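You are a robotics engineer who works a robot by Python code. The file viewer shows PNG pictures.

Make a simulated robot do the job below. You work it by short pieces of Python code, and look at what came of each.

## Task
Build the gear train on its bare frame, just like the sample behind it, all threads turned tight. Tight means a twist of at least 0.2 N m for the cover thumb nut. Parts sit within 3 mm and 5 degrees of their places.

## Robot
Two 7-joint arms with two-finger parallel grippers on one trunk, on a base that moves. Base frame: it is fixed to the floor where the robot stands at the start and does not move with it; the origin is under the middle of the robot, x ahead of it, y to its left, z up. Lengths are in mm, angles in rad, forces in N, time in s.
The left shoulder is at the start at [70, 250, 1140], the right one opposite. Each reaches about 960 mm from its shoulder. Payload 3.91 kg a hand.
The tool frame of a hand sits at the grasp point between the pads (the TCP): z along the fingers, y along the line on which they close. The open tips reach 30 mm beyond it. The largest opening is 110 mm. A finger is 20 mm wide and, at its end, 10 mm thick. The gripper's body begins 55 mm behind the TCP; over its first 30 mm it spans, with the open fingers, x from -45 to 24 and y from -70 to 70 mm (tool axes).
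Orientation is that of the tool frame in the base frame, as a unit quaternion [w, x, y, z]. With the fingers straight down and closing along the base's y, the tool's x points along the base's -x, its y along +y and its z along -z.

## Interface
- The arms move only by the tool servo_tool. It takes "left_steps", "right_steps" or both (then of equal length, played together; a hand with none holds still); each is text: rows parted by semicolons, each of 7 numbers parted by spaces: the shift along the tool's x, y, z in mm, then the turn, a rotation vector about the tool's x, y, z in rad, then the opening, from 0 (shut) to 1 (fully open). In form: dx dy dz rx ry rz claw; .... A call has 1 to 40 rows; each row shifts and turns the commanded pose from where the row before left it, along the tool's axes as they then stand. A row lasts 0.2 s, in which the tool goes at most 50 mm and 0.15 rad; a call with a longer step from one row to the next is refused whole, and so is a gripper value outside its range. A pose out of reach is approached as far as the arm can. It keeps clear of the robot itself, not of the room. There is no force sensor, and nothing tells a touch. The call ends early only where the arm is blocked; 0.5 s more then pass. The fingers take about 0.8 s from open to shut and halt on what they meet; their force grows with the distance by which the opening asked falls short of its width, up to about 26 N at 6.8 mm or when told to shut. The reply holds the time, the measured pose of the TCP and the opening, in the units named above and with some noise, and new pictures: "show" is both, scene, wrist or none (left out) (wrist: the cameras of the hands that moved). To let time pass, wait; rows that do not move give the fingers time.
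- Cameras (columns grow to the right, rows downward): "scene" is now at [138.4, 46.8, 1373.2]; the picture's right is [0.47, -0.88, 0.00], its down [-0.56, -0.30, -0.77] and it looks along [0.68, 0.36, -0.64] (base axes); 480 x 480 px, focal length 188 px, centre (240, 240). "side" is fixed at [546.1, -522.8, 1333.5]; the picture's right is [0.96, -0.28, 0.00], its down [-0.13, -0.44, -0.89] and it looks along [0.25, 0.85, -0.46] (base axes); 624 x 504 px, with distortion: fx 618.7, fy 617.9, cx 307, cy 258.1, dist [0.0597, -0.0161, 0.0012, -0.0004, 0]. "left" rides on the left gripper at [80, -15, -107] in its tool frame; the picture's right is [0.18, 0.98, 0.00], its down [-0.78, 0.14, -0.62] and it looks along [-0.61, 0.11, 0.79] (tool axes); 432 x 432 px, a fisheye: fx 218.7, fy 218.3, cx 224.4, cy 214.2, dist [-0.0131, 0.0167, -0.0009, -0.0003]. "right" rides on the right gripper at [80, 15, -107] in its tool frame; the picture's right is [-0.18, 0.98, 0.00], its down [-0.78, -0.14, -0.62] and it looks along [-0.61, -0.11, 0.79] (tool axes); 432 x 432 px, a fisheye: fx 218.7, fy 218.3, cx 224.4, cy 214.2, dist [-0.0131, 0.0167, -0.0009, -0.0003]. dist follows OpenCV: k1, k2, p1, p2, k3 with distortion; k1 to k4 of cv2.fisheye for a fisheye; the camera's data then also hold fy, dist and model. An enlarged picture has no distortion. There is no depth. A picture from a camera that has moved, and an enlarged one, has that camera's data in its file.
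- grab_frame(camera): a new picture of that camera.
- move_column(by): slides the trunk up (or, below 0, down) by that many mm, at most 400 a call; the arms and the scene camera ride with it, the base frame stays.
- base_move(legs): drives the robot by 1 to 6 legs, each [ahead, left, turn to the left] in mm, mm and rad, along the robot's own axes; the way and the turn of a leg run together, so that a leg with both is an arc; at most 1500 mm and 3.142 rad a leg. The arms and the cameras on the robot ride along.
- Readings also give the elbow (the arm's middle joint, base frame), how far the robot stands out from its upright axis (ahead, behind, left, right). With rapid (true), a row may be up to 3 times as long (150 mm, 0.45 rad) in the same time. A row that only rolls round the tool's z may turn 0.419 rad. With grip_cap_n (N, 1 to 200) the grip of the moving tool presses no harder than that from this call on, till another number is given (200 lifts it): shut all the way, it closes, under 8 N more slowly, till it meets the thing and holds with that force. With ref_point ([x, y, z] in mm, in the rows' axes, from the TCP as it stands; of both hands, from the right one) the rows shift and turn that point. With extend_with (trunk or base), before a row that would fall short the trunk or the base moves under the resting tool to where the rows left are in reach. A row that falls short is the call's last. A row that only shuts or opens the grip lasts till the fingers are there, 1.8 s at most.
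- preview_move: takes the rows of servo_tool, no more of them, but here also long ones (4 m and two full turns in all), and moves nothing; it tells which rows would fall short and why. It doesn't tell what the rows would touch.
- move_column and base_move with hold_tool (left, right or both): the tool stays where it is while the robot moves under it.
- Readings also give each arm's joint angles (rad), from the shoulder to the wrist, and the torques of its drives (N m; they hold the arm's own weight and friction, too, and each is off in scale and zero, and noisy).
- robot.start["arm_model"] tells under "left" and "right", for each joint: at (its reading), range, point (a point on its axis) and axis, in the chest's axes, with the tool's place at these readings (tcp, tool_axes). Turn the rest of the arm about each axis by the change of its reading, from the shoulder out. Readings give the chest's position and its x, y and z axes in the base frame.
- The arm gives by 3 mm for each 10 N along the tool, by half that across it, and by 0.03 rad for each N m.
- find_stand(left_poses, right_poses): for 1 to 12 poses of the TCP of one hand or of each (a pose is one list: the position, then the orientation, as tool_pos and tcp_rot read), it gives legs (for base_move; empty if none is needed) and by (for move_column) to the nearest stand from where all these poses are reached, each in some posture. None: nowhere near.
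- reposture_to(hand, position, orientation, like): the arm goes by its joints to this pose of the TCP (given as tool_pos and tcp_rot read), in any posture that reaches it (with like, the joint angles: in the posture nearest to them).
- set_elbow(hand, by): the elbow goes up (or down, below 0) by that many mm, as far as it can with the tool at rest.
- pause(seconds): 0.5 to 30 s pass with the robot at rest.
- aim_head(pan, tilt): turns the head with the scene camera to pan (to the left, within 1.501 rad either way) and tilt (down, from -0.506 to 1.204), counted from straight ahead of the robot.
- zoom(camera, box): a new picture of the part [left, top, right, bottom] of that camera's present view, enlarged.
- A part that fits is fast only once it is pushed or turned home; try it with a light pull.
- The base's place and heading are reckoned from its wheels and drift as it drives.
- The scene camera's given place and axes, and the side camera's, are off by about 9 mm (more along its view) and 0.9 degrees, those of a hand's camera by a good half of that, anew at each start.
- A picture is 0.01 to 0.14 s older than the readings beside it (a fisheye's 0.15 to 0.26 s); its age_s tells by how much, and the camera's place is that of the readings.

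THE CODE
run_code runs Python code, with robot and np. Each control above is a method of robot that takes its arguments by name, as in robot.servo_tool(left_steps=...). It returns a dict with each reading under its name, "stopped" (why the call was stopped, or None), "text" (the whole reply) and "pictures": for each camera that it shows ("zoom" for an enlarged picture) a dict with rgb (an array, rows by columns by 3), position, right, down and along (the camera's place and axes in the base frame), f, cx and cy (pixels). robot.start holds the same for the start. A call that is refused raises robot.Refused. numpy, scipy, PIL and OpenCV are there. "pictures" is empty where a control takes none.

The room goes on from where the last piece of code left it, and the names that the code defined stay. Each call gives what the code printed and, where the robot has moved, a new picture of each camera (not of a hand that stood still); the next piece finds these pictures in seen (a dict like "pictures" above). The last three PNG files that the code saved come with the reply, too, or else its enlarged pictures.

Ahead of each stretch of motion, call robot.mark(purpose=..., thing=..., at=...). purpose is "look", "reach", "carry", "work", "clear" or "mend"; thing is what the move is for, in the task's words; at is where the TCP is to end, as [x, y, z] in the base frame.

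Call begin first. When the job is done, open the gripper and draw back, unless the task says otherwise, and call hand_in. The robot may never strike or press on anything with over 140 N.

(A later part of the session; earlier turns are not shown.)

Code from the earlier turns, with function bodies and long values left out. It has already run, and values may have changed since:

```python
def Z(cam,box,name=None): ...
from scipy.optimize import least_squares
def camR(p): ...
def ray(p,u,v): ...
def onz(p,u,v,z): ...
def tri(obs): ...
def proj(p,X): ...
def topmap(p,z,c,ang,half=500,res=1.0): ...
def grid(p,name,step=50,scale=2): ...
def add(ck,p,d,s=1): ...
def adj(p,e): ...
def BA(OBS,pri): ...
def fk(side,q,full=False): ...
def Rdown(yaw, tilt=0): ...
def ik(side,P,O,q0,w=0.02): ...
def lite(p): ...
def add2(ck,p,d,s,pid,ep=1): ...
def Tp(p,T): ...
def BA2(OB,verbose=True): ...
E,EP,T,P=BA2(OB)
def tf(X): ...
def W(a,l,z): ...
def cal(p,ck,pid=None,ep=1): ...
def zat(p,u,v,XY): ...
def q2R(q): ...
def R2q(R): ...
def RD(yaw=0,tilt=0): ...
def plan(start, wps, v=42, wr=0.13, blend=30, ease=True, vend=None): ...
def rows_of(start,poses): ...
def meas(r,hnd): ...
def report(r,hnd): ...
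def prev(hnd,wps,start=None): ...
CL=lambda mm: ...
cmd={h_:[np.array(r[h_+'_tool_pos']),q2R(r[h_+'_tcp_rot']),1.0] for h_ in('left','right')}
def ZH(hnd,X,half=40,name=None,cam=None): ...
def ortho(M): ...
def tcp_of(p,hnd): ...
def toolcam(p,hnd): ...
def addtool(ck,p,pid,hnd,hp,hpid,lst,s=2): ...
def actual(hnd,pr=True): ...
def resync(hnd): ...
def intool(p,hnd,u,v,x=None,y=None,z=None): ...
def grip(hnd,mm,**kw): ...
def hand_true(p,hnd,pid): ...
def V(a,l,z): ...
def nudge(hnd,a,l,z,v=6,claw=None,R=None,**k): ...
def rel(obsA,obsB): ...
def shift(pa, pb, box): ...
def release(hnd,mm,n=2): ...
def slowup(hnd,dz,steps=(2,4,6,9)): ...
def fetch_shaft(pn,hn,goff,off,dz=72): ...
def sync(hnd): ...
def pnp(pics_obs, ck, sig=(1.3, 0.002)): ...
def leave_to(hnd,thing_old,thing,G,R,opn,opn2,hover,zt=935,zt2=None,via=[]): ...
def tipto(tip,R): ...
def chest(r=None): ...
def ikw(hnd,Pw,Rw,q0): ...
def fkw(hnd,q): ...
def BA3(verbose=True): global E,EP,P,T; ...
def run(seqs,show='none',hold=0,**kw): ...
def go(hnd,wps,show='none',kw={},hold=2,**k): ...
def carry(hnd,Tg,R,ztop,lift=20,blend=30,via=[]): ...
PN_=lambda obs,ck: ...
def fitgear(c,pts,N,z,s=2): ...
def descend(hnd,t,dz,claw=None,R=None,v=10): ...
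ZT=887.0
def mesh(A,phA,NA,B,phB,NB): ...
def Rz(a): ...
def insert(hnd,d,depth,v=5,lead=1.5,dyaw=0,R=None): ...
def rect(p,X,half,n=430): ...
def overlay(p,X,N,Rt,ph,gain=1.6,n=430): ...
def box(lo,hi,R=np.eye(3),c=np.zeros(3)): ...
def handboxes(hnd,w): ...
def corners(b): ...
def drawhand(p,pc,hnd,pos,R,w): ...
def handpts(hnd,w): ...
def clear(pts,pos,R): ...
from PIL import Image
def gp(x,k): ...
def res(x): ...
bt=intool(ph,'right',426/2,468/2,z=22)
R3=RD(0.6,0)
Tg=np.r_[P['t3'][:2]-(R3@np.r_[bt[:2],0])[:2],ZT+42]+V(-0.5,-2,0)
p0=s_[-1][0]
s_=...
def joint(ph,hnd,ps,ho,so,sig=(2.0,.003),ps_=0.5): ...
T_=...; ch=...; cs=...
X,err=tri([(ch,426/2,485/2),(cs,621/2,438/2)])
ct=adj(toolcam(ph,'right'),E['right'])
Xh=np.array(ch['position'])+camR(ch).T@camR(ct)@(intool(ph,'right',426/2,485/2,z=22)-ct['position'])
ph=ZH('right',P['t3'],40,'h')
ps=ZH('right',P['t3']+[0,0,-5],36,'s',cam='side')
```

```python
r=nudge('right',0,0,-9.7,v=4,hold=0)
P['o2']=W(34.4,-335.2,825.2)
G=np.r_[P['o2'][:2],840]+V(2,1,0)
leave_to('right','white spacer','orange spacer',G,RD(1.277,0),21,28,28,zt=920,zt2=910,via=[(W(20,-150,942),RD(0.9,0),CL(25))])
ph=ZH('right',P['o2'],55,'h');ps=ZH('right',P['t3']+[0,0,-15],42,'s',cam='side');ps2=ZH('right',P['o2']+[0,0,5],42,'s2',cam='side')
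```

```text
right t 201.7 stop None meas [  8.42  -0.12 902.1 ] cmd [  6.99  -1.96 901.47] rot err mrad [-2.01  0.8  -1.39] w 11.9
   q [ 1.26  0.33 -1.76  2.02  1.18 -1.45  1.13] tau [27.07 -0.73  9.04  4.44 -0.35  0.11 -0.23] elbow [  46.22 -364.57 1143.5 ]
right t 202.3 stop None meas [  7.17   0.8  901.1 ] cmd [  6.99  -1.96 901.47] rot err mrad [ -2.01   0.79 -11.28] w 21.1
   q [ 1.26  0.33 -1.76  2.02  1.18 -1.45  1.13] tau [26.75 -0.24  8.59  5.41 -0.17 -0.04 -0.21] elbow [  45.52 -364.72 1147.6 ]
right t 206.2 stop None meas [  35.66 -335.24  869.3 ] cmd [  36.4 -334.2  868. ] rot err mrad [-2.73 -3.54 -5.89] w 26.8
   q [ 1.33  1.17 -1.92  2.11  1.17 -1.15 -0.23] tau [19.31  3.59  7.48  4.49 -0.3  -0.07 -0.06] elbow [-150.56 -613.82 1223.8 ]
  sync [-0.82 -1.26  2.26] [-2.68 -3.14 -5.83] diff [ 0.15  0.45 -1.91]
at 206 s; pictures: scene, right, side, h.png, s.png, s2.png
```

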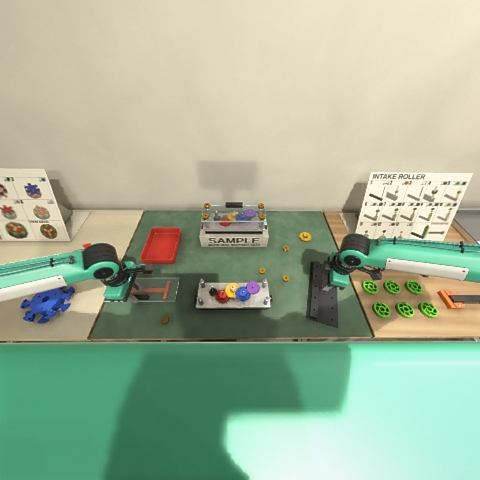

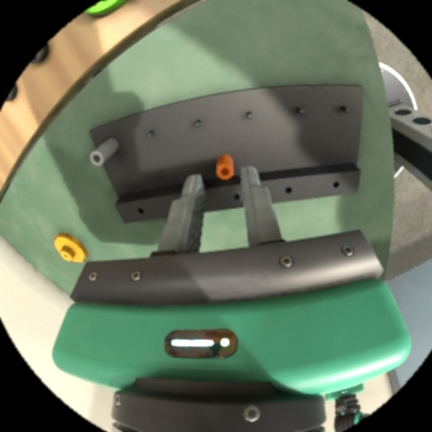

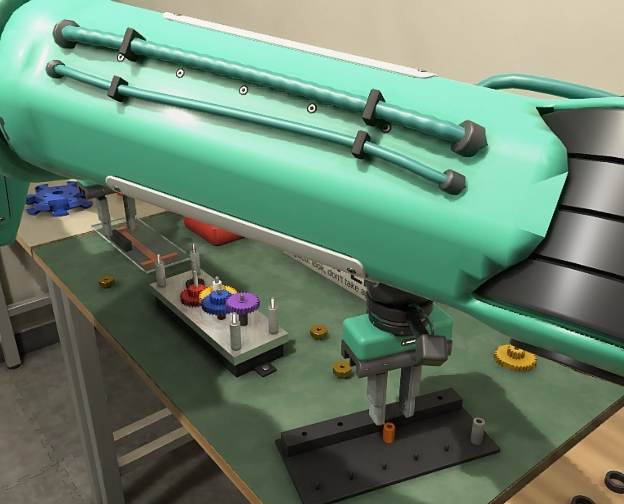

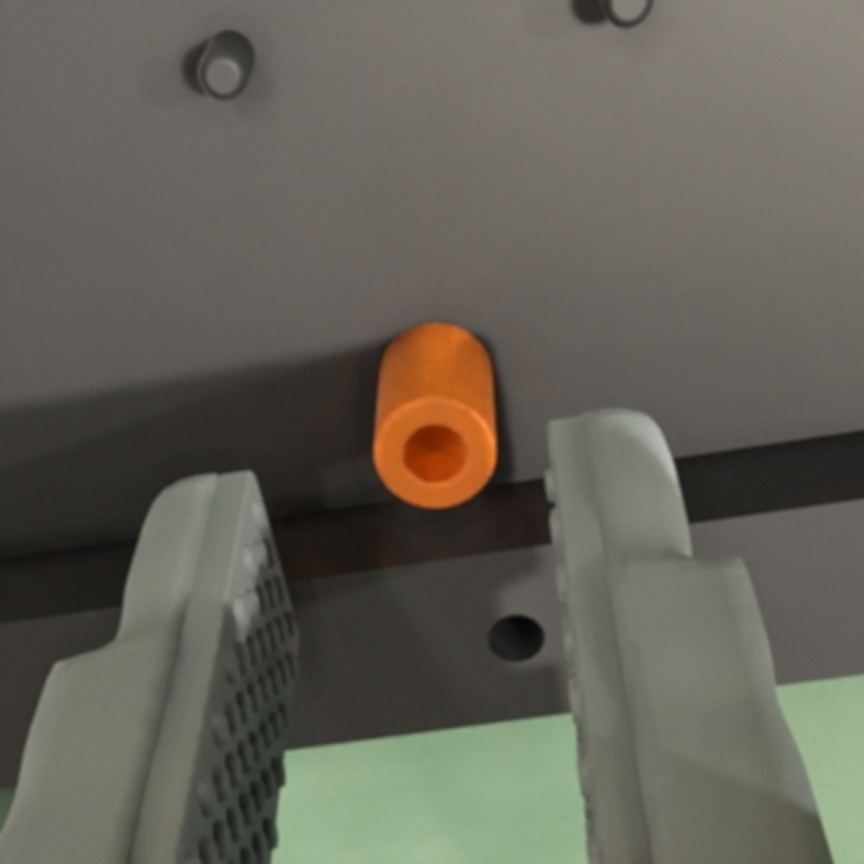

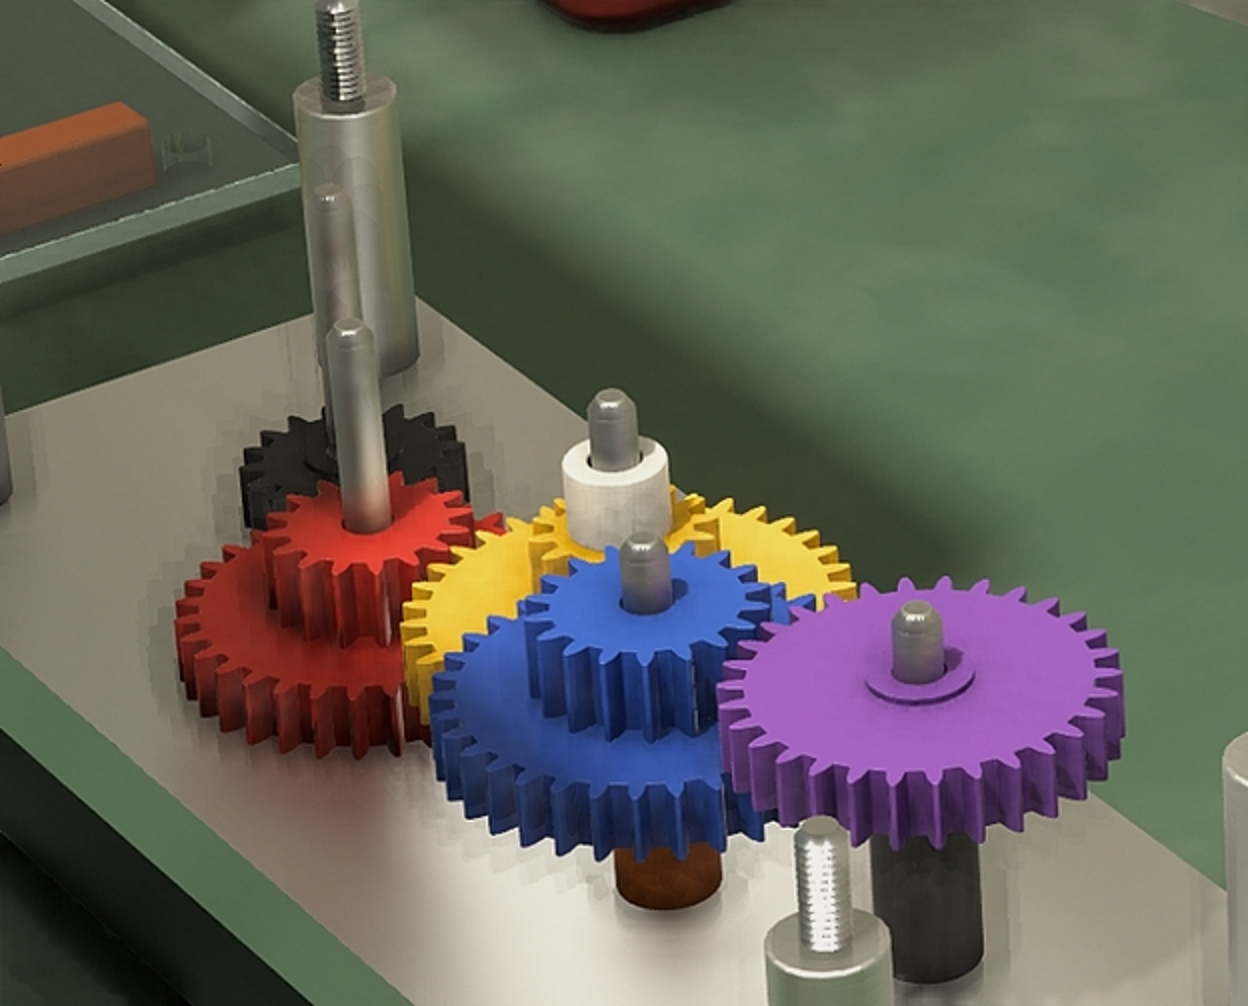

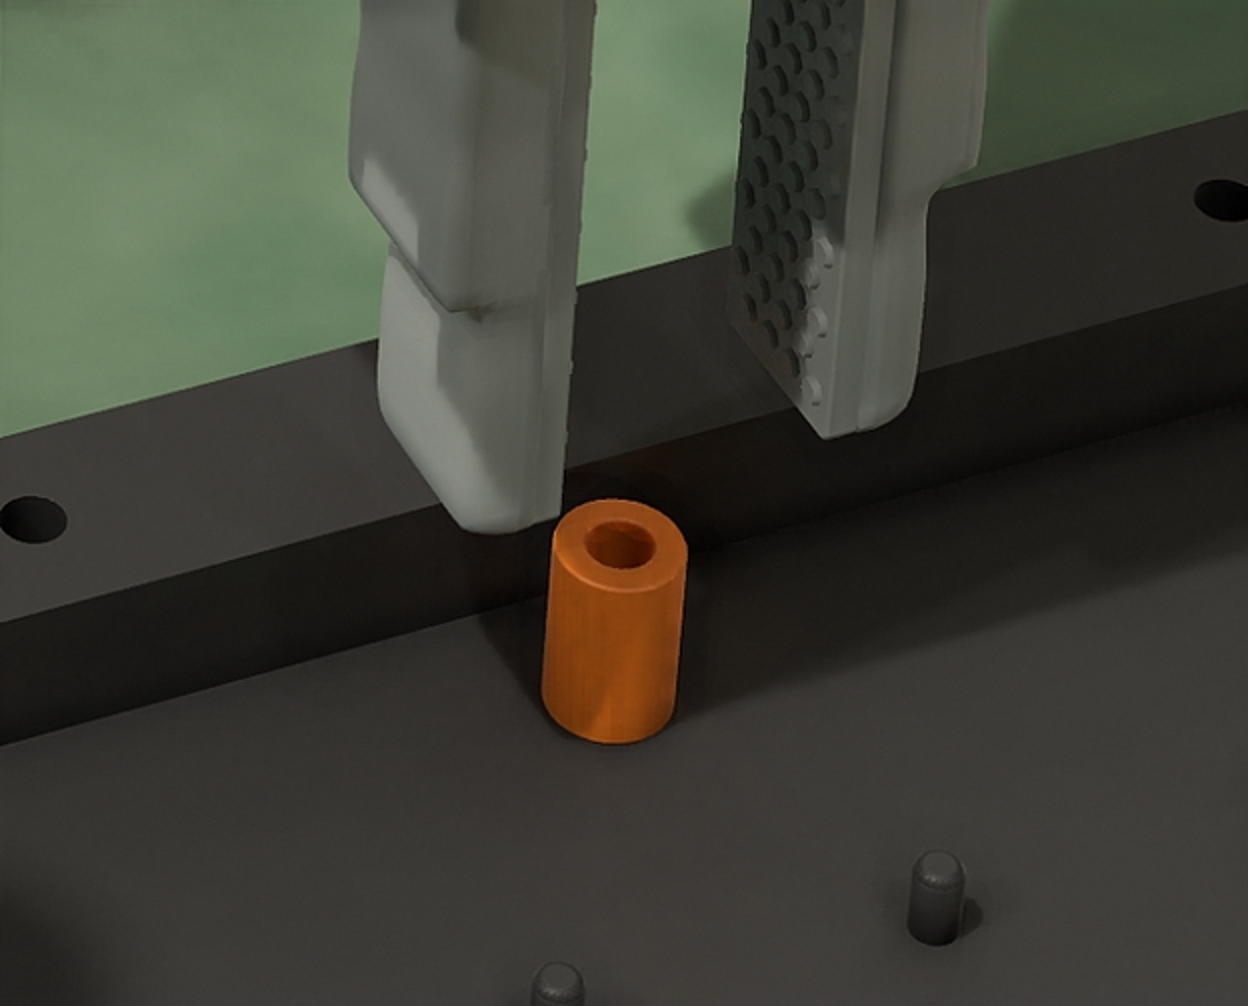

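```python
X,er=tri([(cal(ph,'right'),435/2,452.5/2),(cal(ps2,'side'),619.5/2,544.5/2)]);print(tf(X),er)
zt_=cmd['right'][0][2]-825.0
t=intool(ph,'right',435/2,452.5/2,z=zt_);print(t)
robot.mark(purpose='reach',thing='orange spacer',at=list(np.r_[X[:2],839]))
r=descend('right',[t[0],t[1],0],zt_-13.5,claw=24,R=RD(1.277,0))
r=grip('right',0)
ph=ZH('right',P['o2'],45,'h');ps2=ZH('right',P['o2']+[0,0,5],42,'s2',cam='side')
```

```text
[  33.29 -336.28  826.48] [0.2 0.2]
[ 1.01  1.94 45.26]
right t 207.6 stop None meas [  32.93 -335.88  837.4 ] cmd [  33.43 -335.85  838.5 ] rot err mrad [-3.6  -1.74  1.23] w 23.9
   q [ 1.27  1.13 -1.94  2.06  1.12 -1.09 -0.22] tau [19.11  4.67  7.89  4.64 -0.35 -0.09 -0.12] elbow [-146.24 -607.78 1206.6 ]
right t 208.2 stop None meas [  32.69 -335.68  837.7 ] cmd [  33.43 -335.85  838.5 ] rot err mrad [-2.67  0.93  1.23] w 12.0
   q [ 1.27  1.13 -1.94  2.06  1.12 -1.09 -0.22] tau [20.    4.37  7.31  4.93 -0.31 -0.02 -0.11] elbow [-146.24 -607.78 1206.6 ]
at 208 s; pictures: scene, right, side, h.png, s2.png
```

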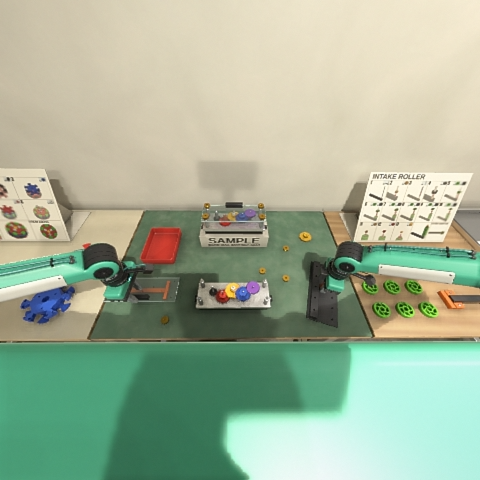

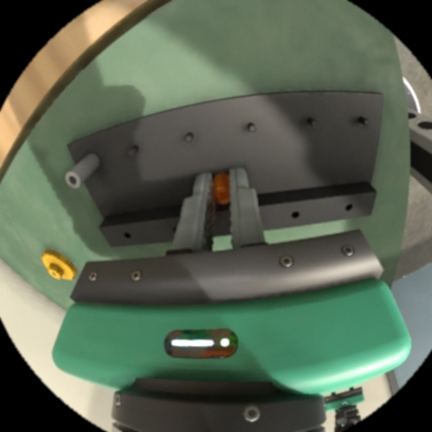

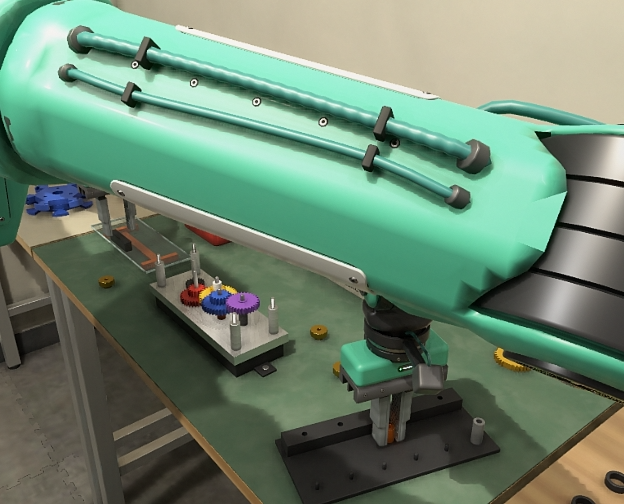

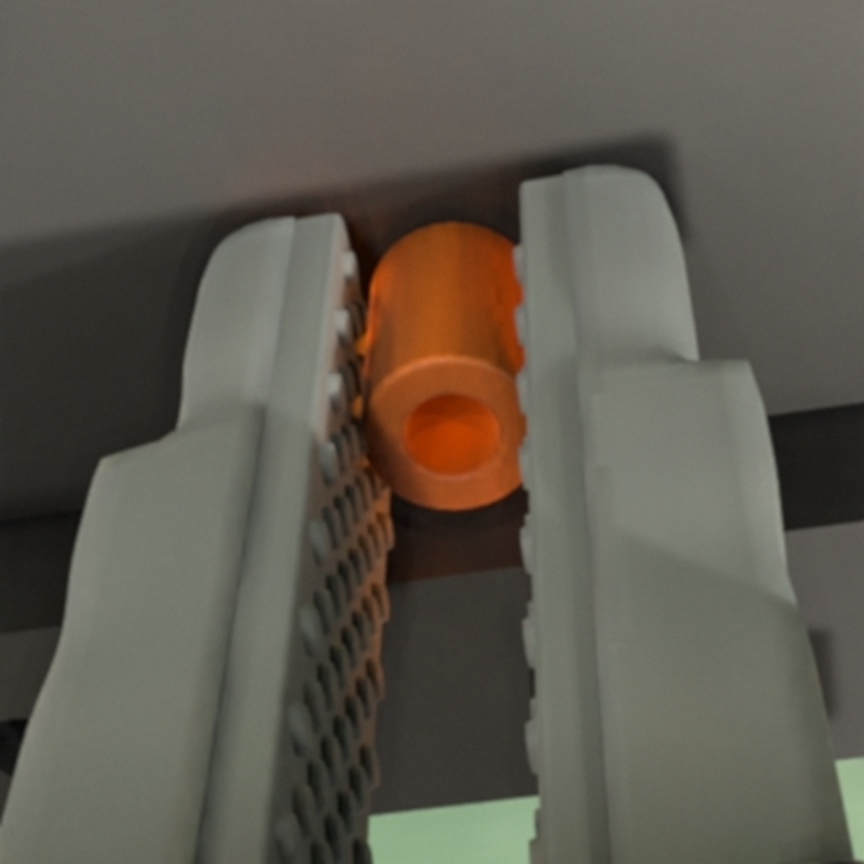

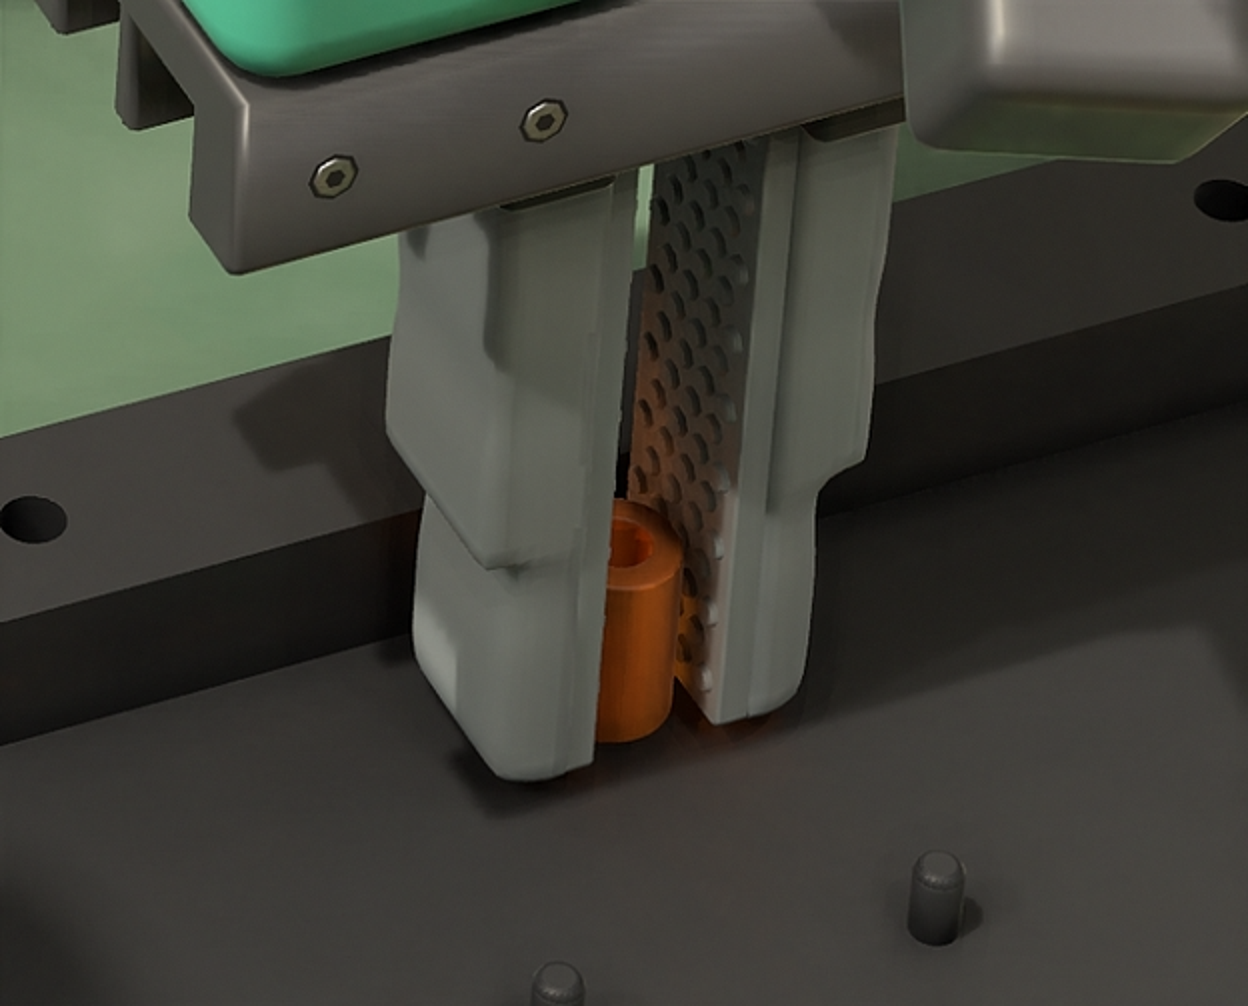

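```python
bt=intool(ph,'right',452.5/2,433.5/2,z=12.7);print(bt)
Tg=np.r_[P['t2'][:2]-(R3@np.r_[bt[:2],0])[:2],ZT+44]
robot.mark(purpose='carry',thing='orange spacer',at=list(np.r_[Tg[:2],891]))
s_=slowup('right',20,(3,7,10));p0=s_[-1][0]
s_+=plan(s_[-1],[(np.r_[p0[:2],915],cmd['right'][1],0),(W(10,-140,950),RD(0.9,0),0),(np.r_[Tg[:2],950],R3,0),(Tg,R3,0)],blend=35)
r=run({'right':s_},hold=2)
sync('right')
ph=ZH('right',P['t2']+[0,0,5],90,'h');ps=ZH('right',P['t2']+[0,0,5],42,'s',cam='side')
for k in ['t1','t2','t3','t4','t5','sFL','sBL','sFR','sBR']: print(k,np.round(2*proj(cal(ph,'right'),P[k])),np.round(2*proj(cal(ps,'side'),P[k])))
```

```text
[ 0.48  0.19 12.7 ]
right t 212.7 stop None meas [ -7.11  38.16 931.6 ] cmd [ -7.2   35.35 931.  ] rot err mrad [-0.45  3.98  4.95] w 12.0
   q [ 1.29  0.23 -1.72  2.01  1.23 -1.49  1.2 ] tau [28.44 -1.84  8.49  4.85 -0.38  0.08 -0.17] elbow [  60.59 -330.35 1157.3 ]
  sync [0.21 2.7  1.1 ] [1.38 2.7  4.61] diff [-0.24  0.22 -1.  ]
t1 [555. 591.] [606. 403.]
t2 [439. 468.] [625. 538.]
t3 [234. 469.] [890. 610.]
t4 [ 78. 328.] [918. 750.]
t5 [-133.  334.] [1190.  821.]
sFL [826. 525.] [191. 337.]
sBL [654. 734.] [612. 207.]
sFR [-525.  -74.] [1094. 1039.]
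sBR [-434.  361.] [1557.  860.]
at 213 s; pictures: scene, right, side, h.png, s.png
```

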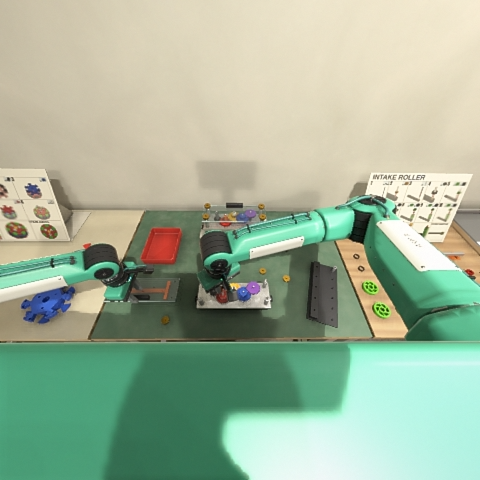

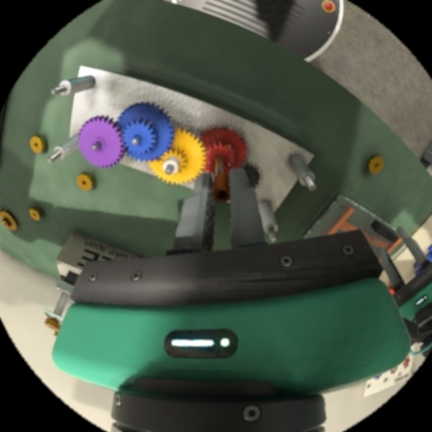

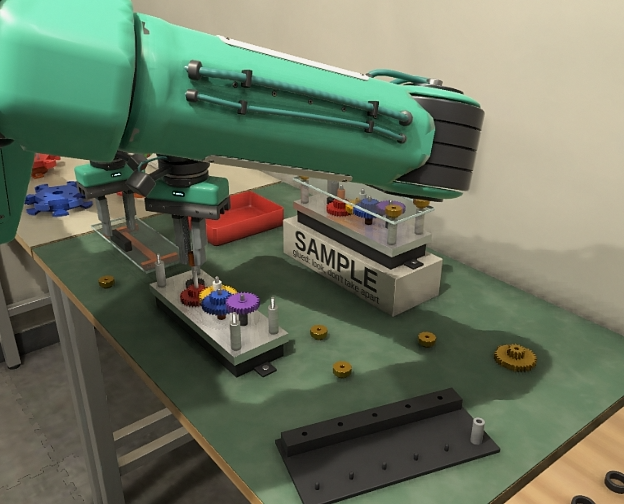

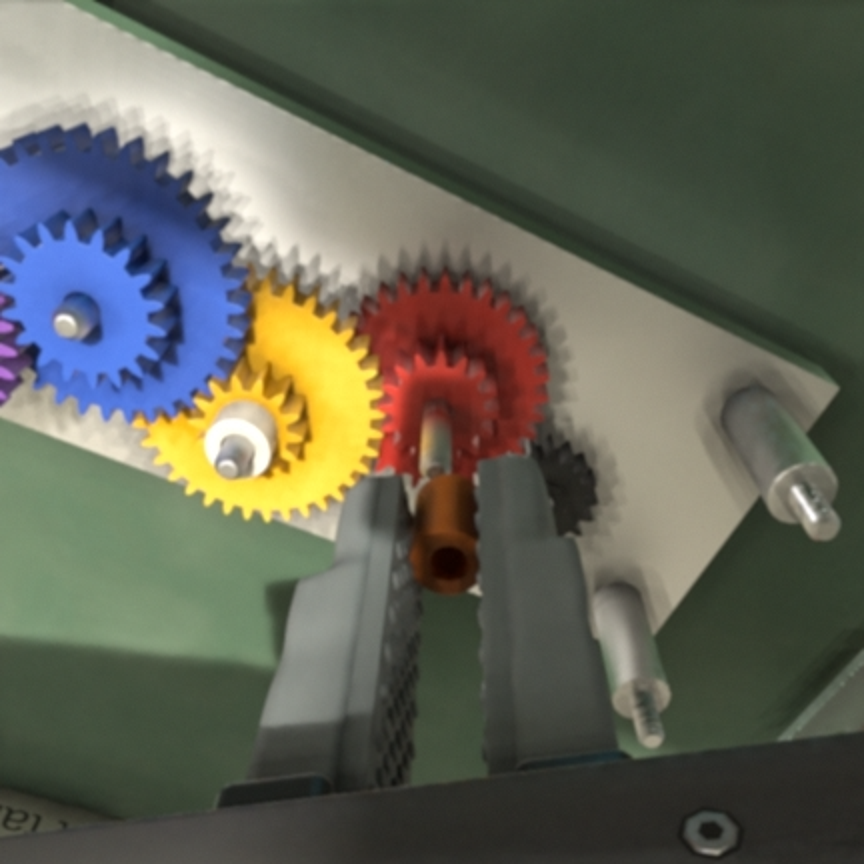

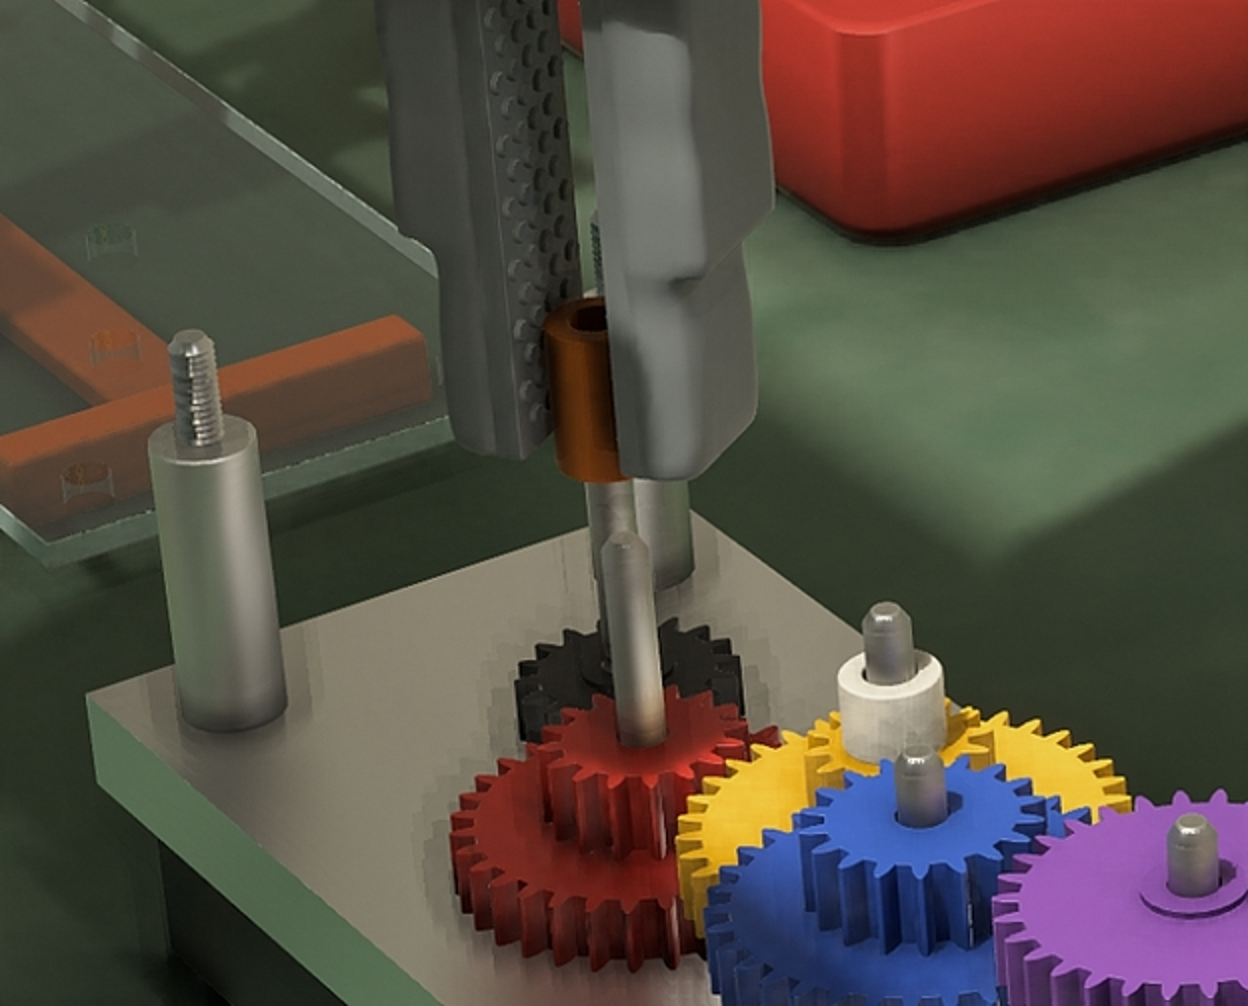

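```python
ch,cs,T_=joint(ph,'right',ps,{'t3':(226,468),'t4':(66,324),'sFL':(825,528),'sBL':(653,740)},{'t2':(625,538),'t3':(885,608),'t4':(918,750),'t5':(1191,820)})
X,err=tri([(ch,448/2,563/2),(cs,597/2,319/2)]);print(tf(X),err,'d',tf(X)-tf(T_['t2']))
ct=adj(toolcam(ph,'right'),E['right']);Xh=np.array(ch['position'])+camR(ch).T@camR(ct)@(intool(ph,'right',448/2,563/2,z=12.7)-ct['position']);print(tf(Xh)-tf(T_['t2']))
for z in (916,917,918,919): print(z,tf(onz(cs,597/2,319/2,z))-tf(T_['t2']),tf(onz(ch,448/2,563/2,z))-tf(T_['t2']))
print(2*proj(ch,T_['t2']))
```

```text
e [ 1.04 -0.47  2.79] [-1.17 -0.37  1.89] rms 0.5523212350734628
{'t2': [-7.7, 35.2], 't3': [8.5, -0.6], 't4': [-6.7, -32.8], 't5': [9.9, -66.5]}
[ -6.79  39.15 916.09] [0. 0.] d [ 0.93  3.99 28.87]
[ 0.21  3.68 30.1 ]
916 [ 0.99  4.13 28.79] [ 1.    4.01 28.79]
917 [ 0.07  2.34 29.79] [ 0.4   3.76 29.79]
918 [-0.84  0.54 30.79] [-0.2   3.5  30.79]
919 [-1.76 -1.26 31.79] [-0.81  3.25 31.79]
[432.55 468.47]
at 213 s; pictures: none, as the robot has not moved
```

```python
for k in T_: P[k]=T_[k]
r=insert('right',(0.75,3.9,9.2),8,v=4,lead=2.5)
ph=ZH('right',P['t2'],40,'h');ps=ZH('right',P['t2']+[0,0,0],36,'s',cam='side')
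print(2*proj(cal(ps,'side'),np.r_[P['t2'][:2],899]))
```

```text
right t 214.4 stop None meas [ -7.76  34.33 921.1 ] cmd [ -7.74  34.15 914.9 ] rot err mrad [ 5.03 -5.99 -6.85] w 12.0
   q [ 1.27  0.24 -1.74  2.01  1.2  -1.48  1.2 ] tau [19.36  0.21  2.16  2.29 -0.35 -0.26 -0.03] elbow [  59.82 -331.23 1150.7 ]
[613.46 406.26]
at 214 s; pictures: scene, right, side, h.png, s.png
```

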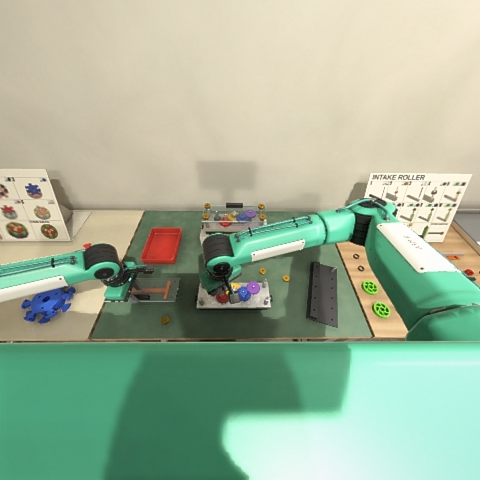

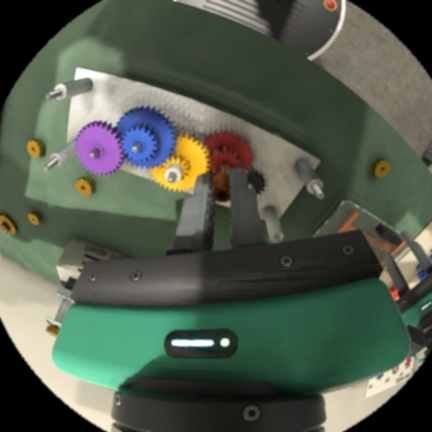

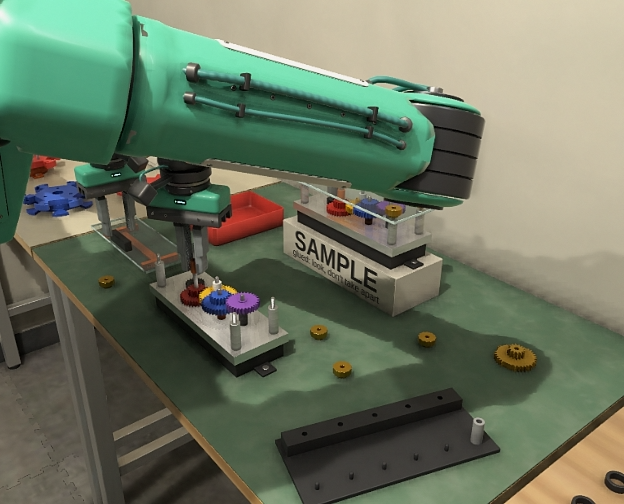

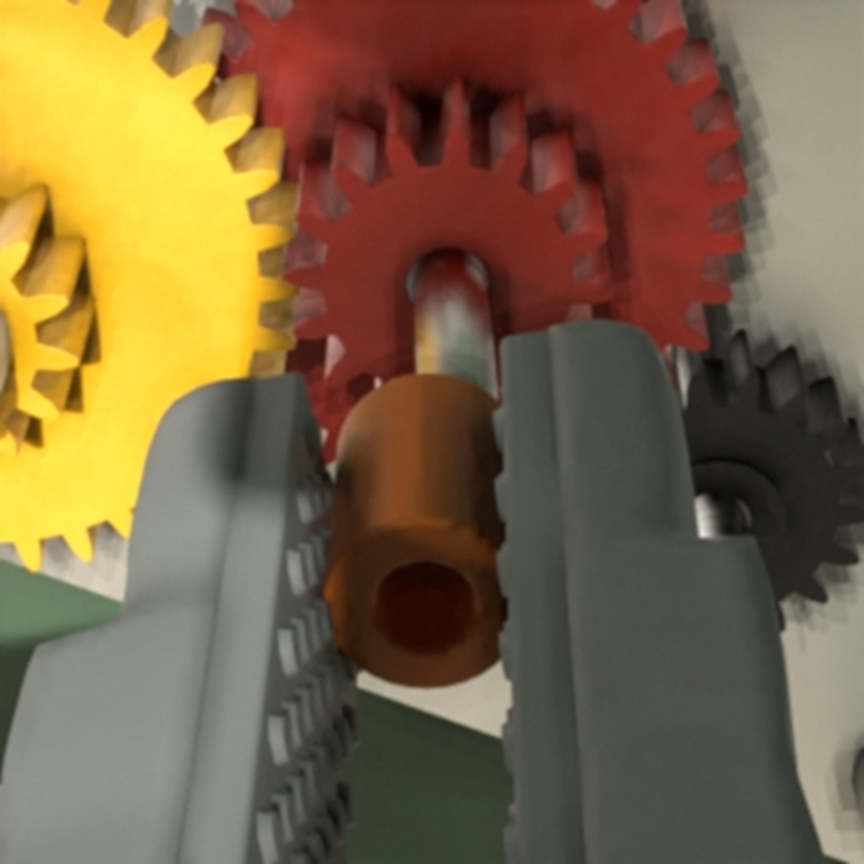

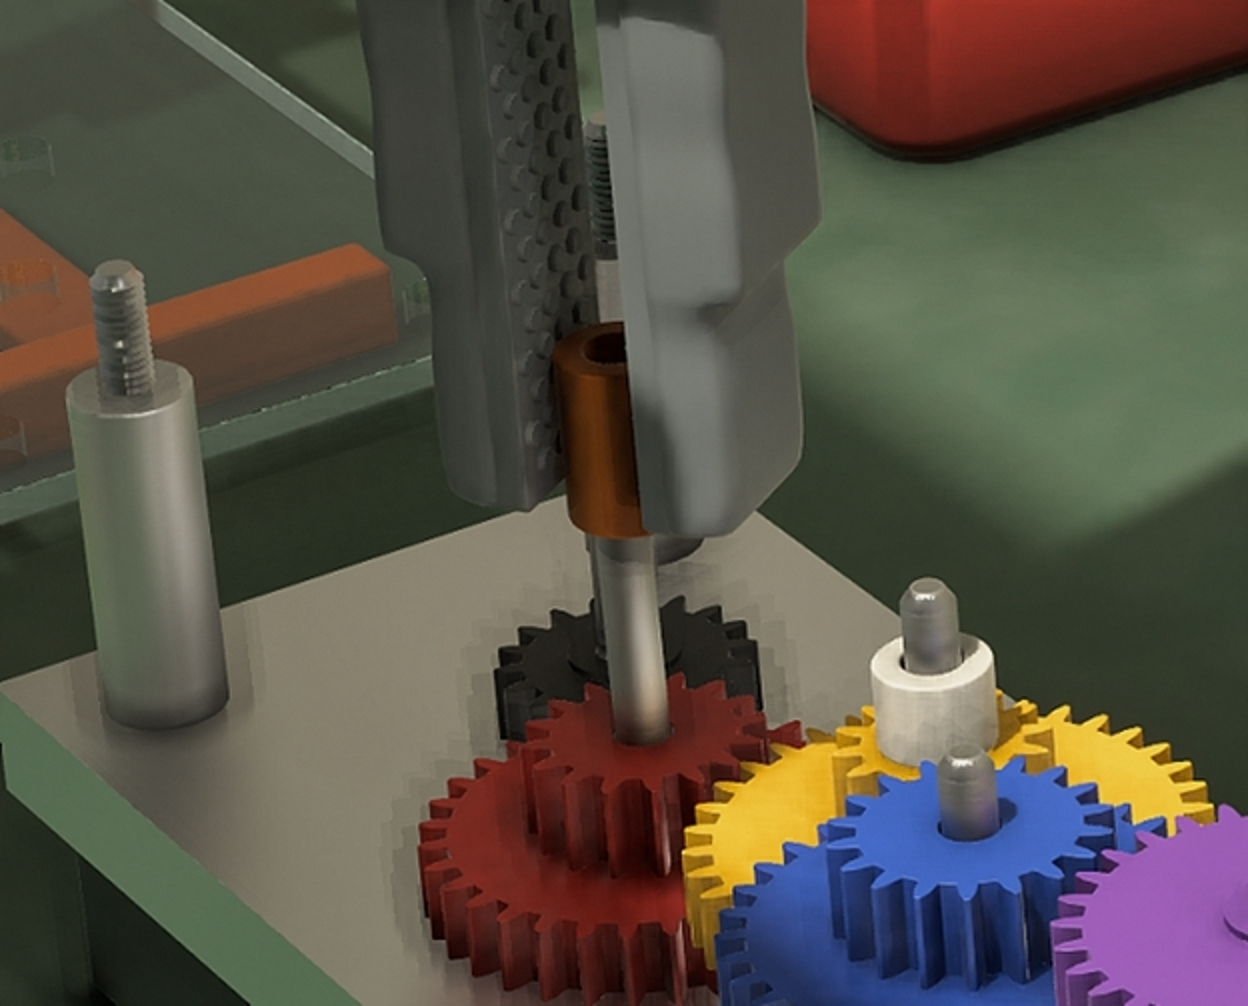

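```python
def bright(p,name,g=0.55):
    im=(255*(p['rgb']/255.)**g).astype('u1');Image.fromarray(im).resize((im.shape[1]*2,im.shape[0]*2),Image.BICUBIC).save(name+'.png')
ph1=ZH('right',P['t2']+[0,0,5],90);bright(ph1,'h')
ps1=ZH('right',P['t2']+[0,0,0],20,cam='side');bright(ps1,'s')
pc=ZH('right',P['t2']+[0,0,0],20,cam='scene');bright(pc,'c')
```

```text
at 214 s; pictures: h.png, s.png, c.png
```

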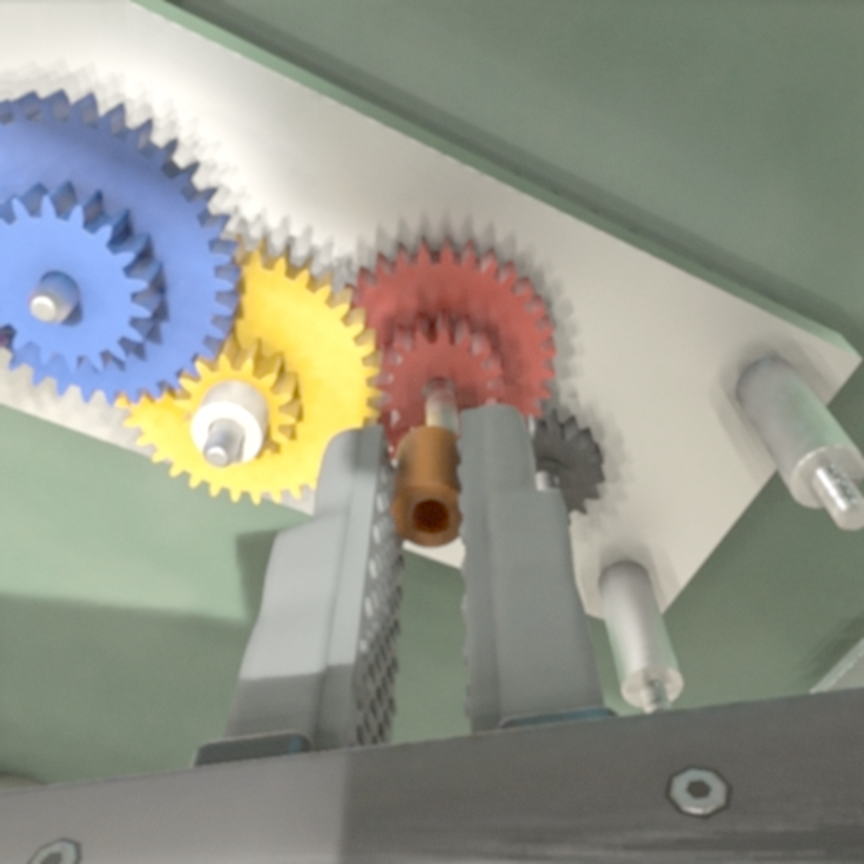

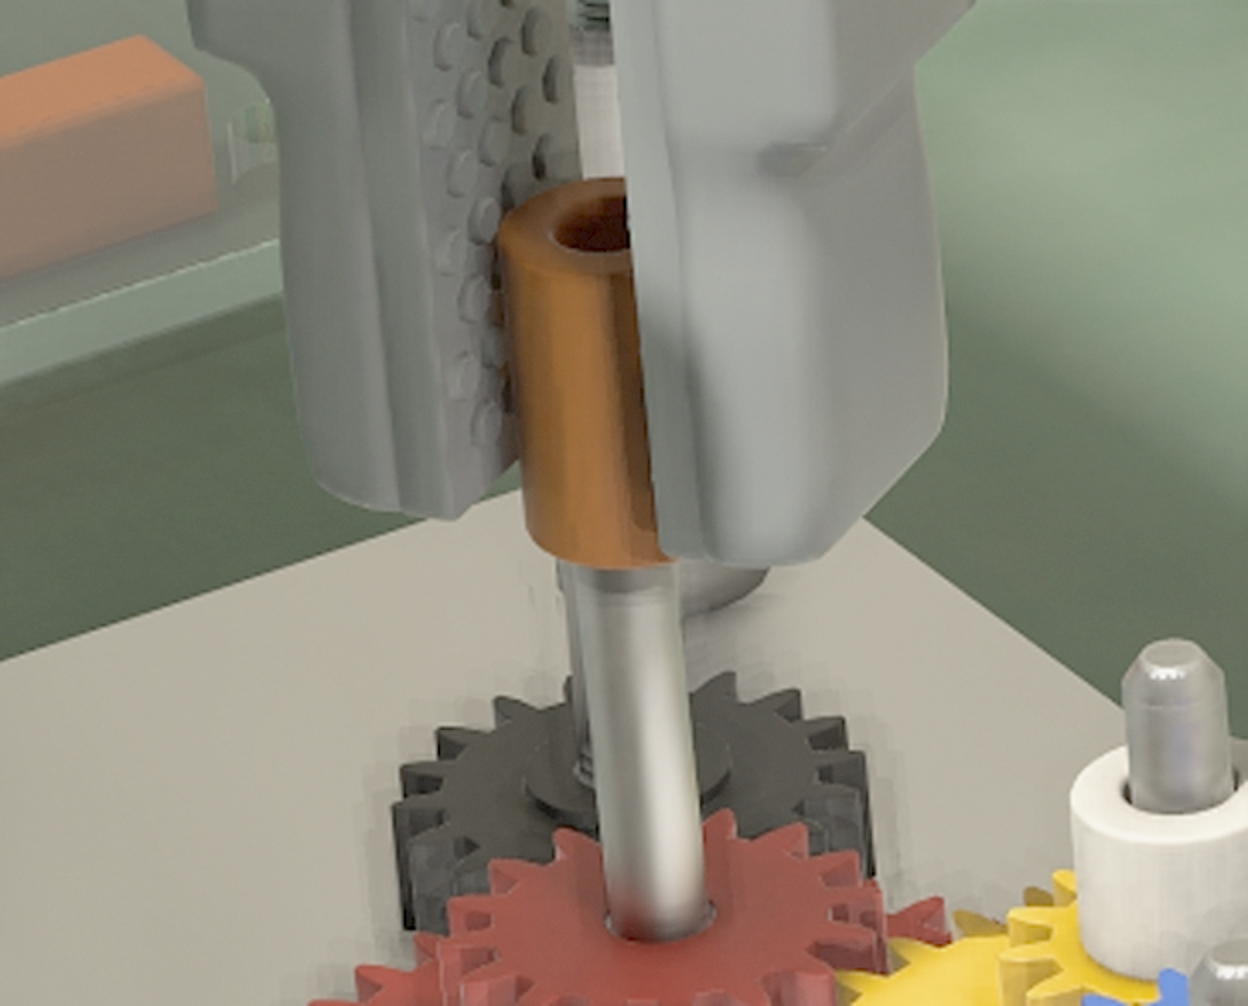

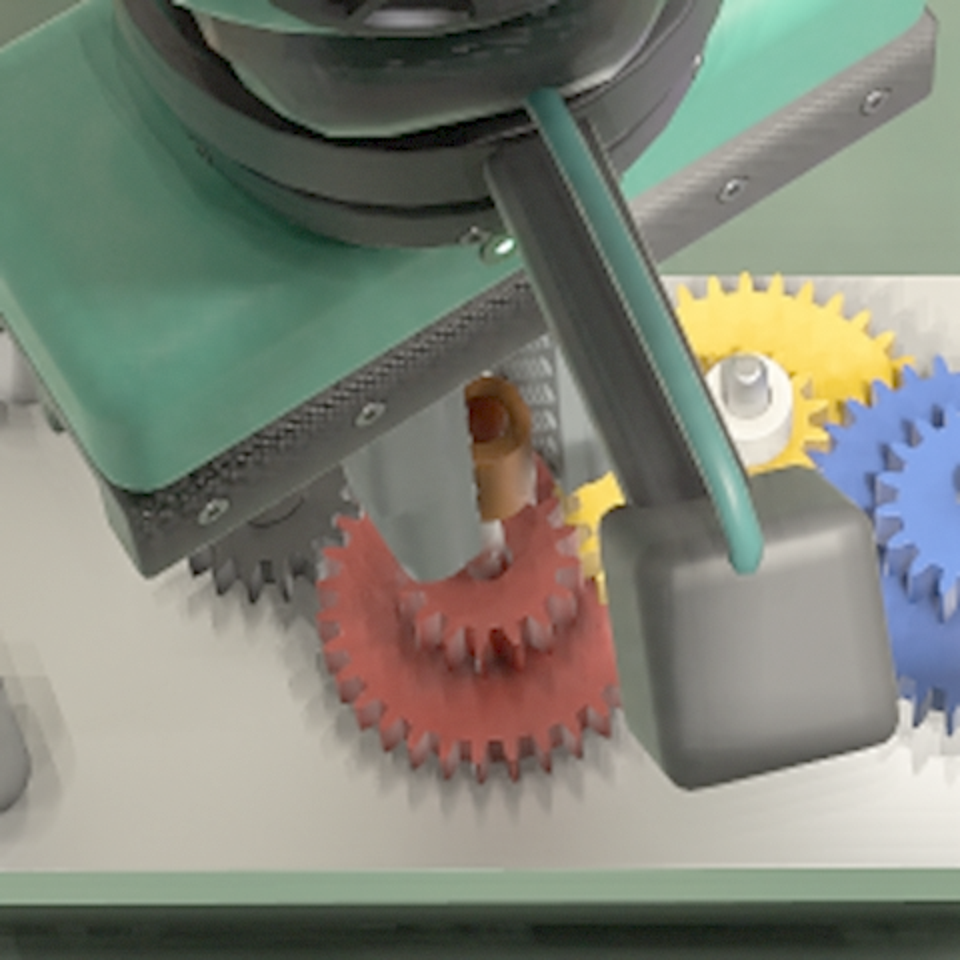

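```python
robot.mark(purpose='mend',thing='orange spacer',at=list(cmd['right'][0]+V(-0.1,1.7,2)))
c=cmd['right'];p0=c[0].copy()
s_=[[p0+V(0,0.3,4),c[1],0],[p0+V(-0.1,1.2,7.5),c[1],0],[p0+V(-0.1,1.8,8),c[1],0],[p0+V(-0.1,1.8,8),c[1],0],[p0+V(-0.1,1.8,6),c[1],0],[p0+V(-0.1,1.8,4),c[1],0],[p0+V(-0.1,1.8,2),c[1],0]]
r=run({'right':s_},hold=2)
ph1=ZH('right',P['t2']+[0,0,0],40);bright(ph1,'h')
ps1=ZH('right',P['t2']+[0,0,0],20,cam='side');bright(ps1,'s')
```

```text
right t 216.3 stop None meas [ -8.26  33.88 915.2 ] cmd [ -7.84  35.95 916.9 ] rot err mrad [-3.37 -2.92 -8.6 ] w 12.0
   q [ 1.26  0.23 -1.75  2.    1.19 -1.48  1.21] tau [27.11  0.08  9.15  4.16 -0.19  0.02 -0.05] elbow [  58.93 -327.22 1147.5 ]
at 216 s; pictures: scene, right, side, h.png, s.png
```

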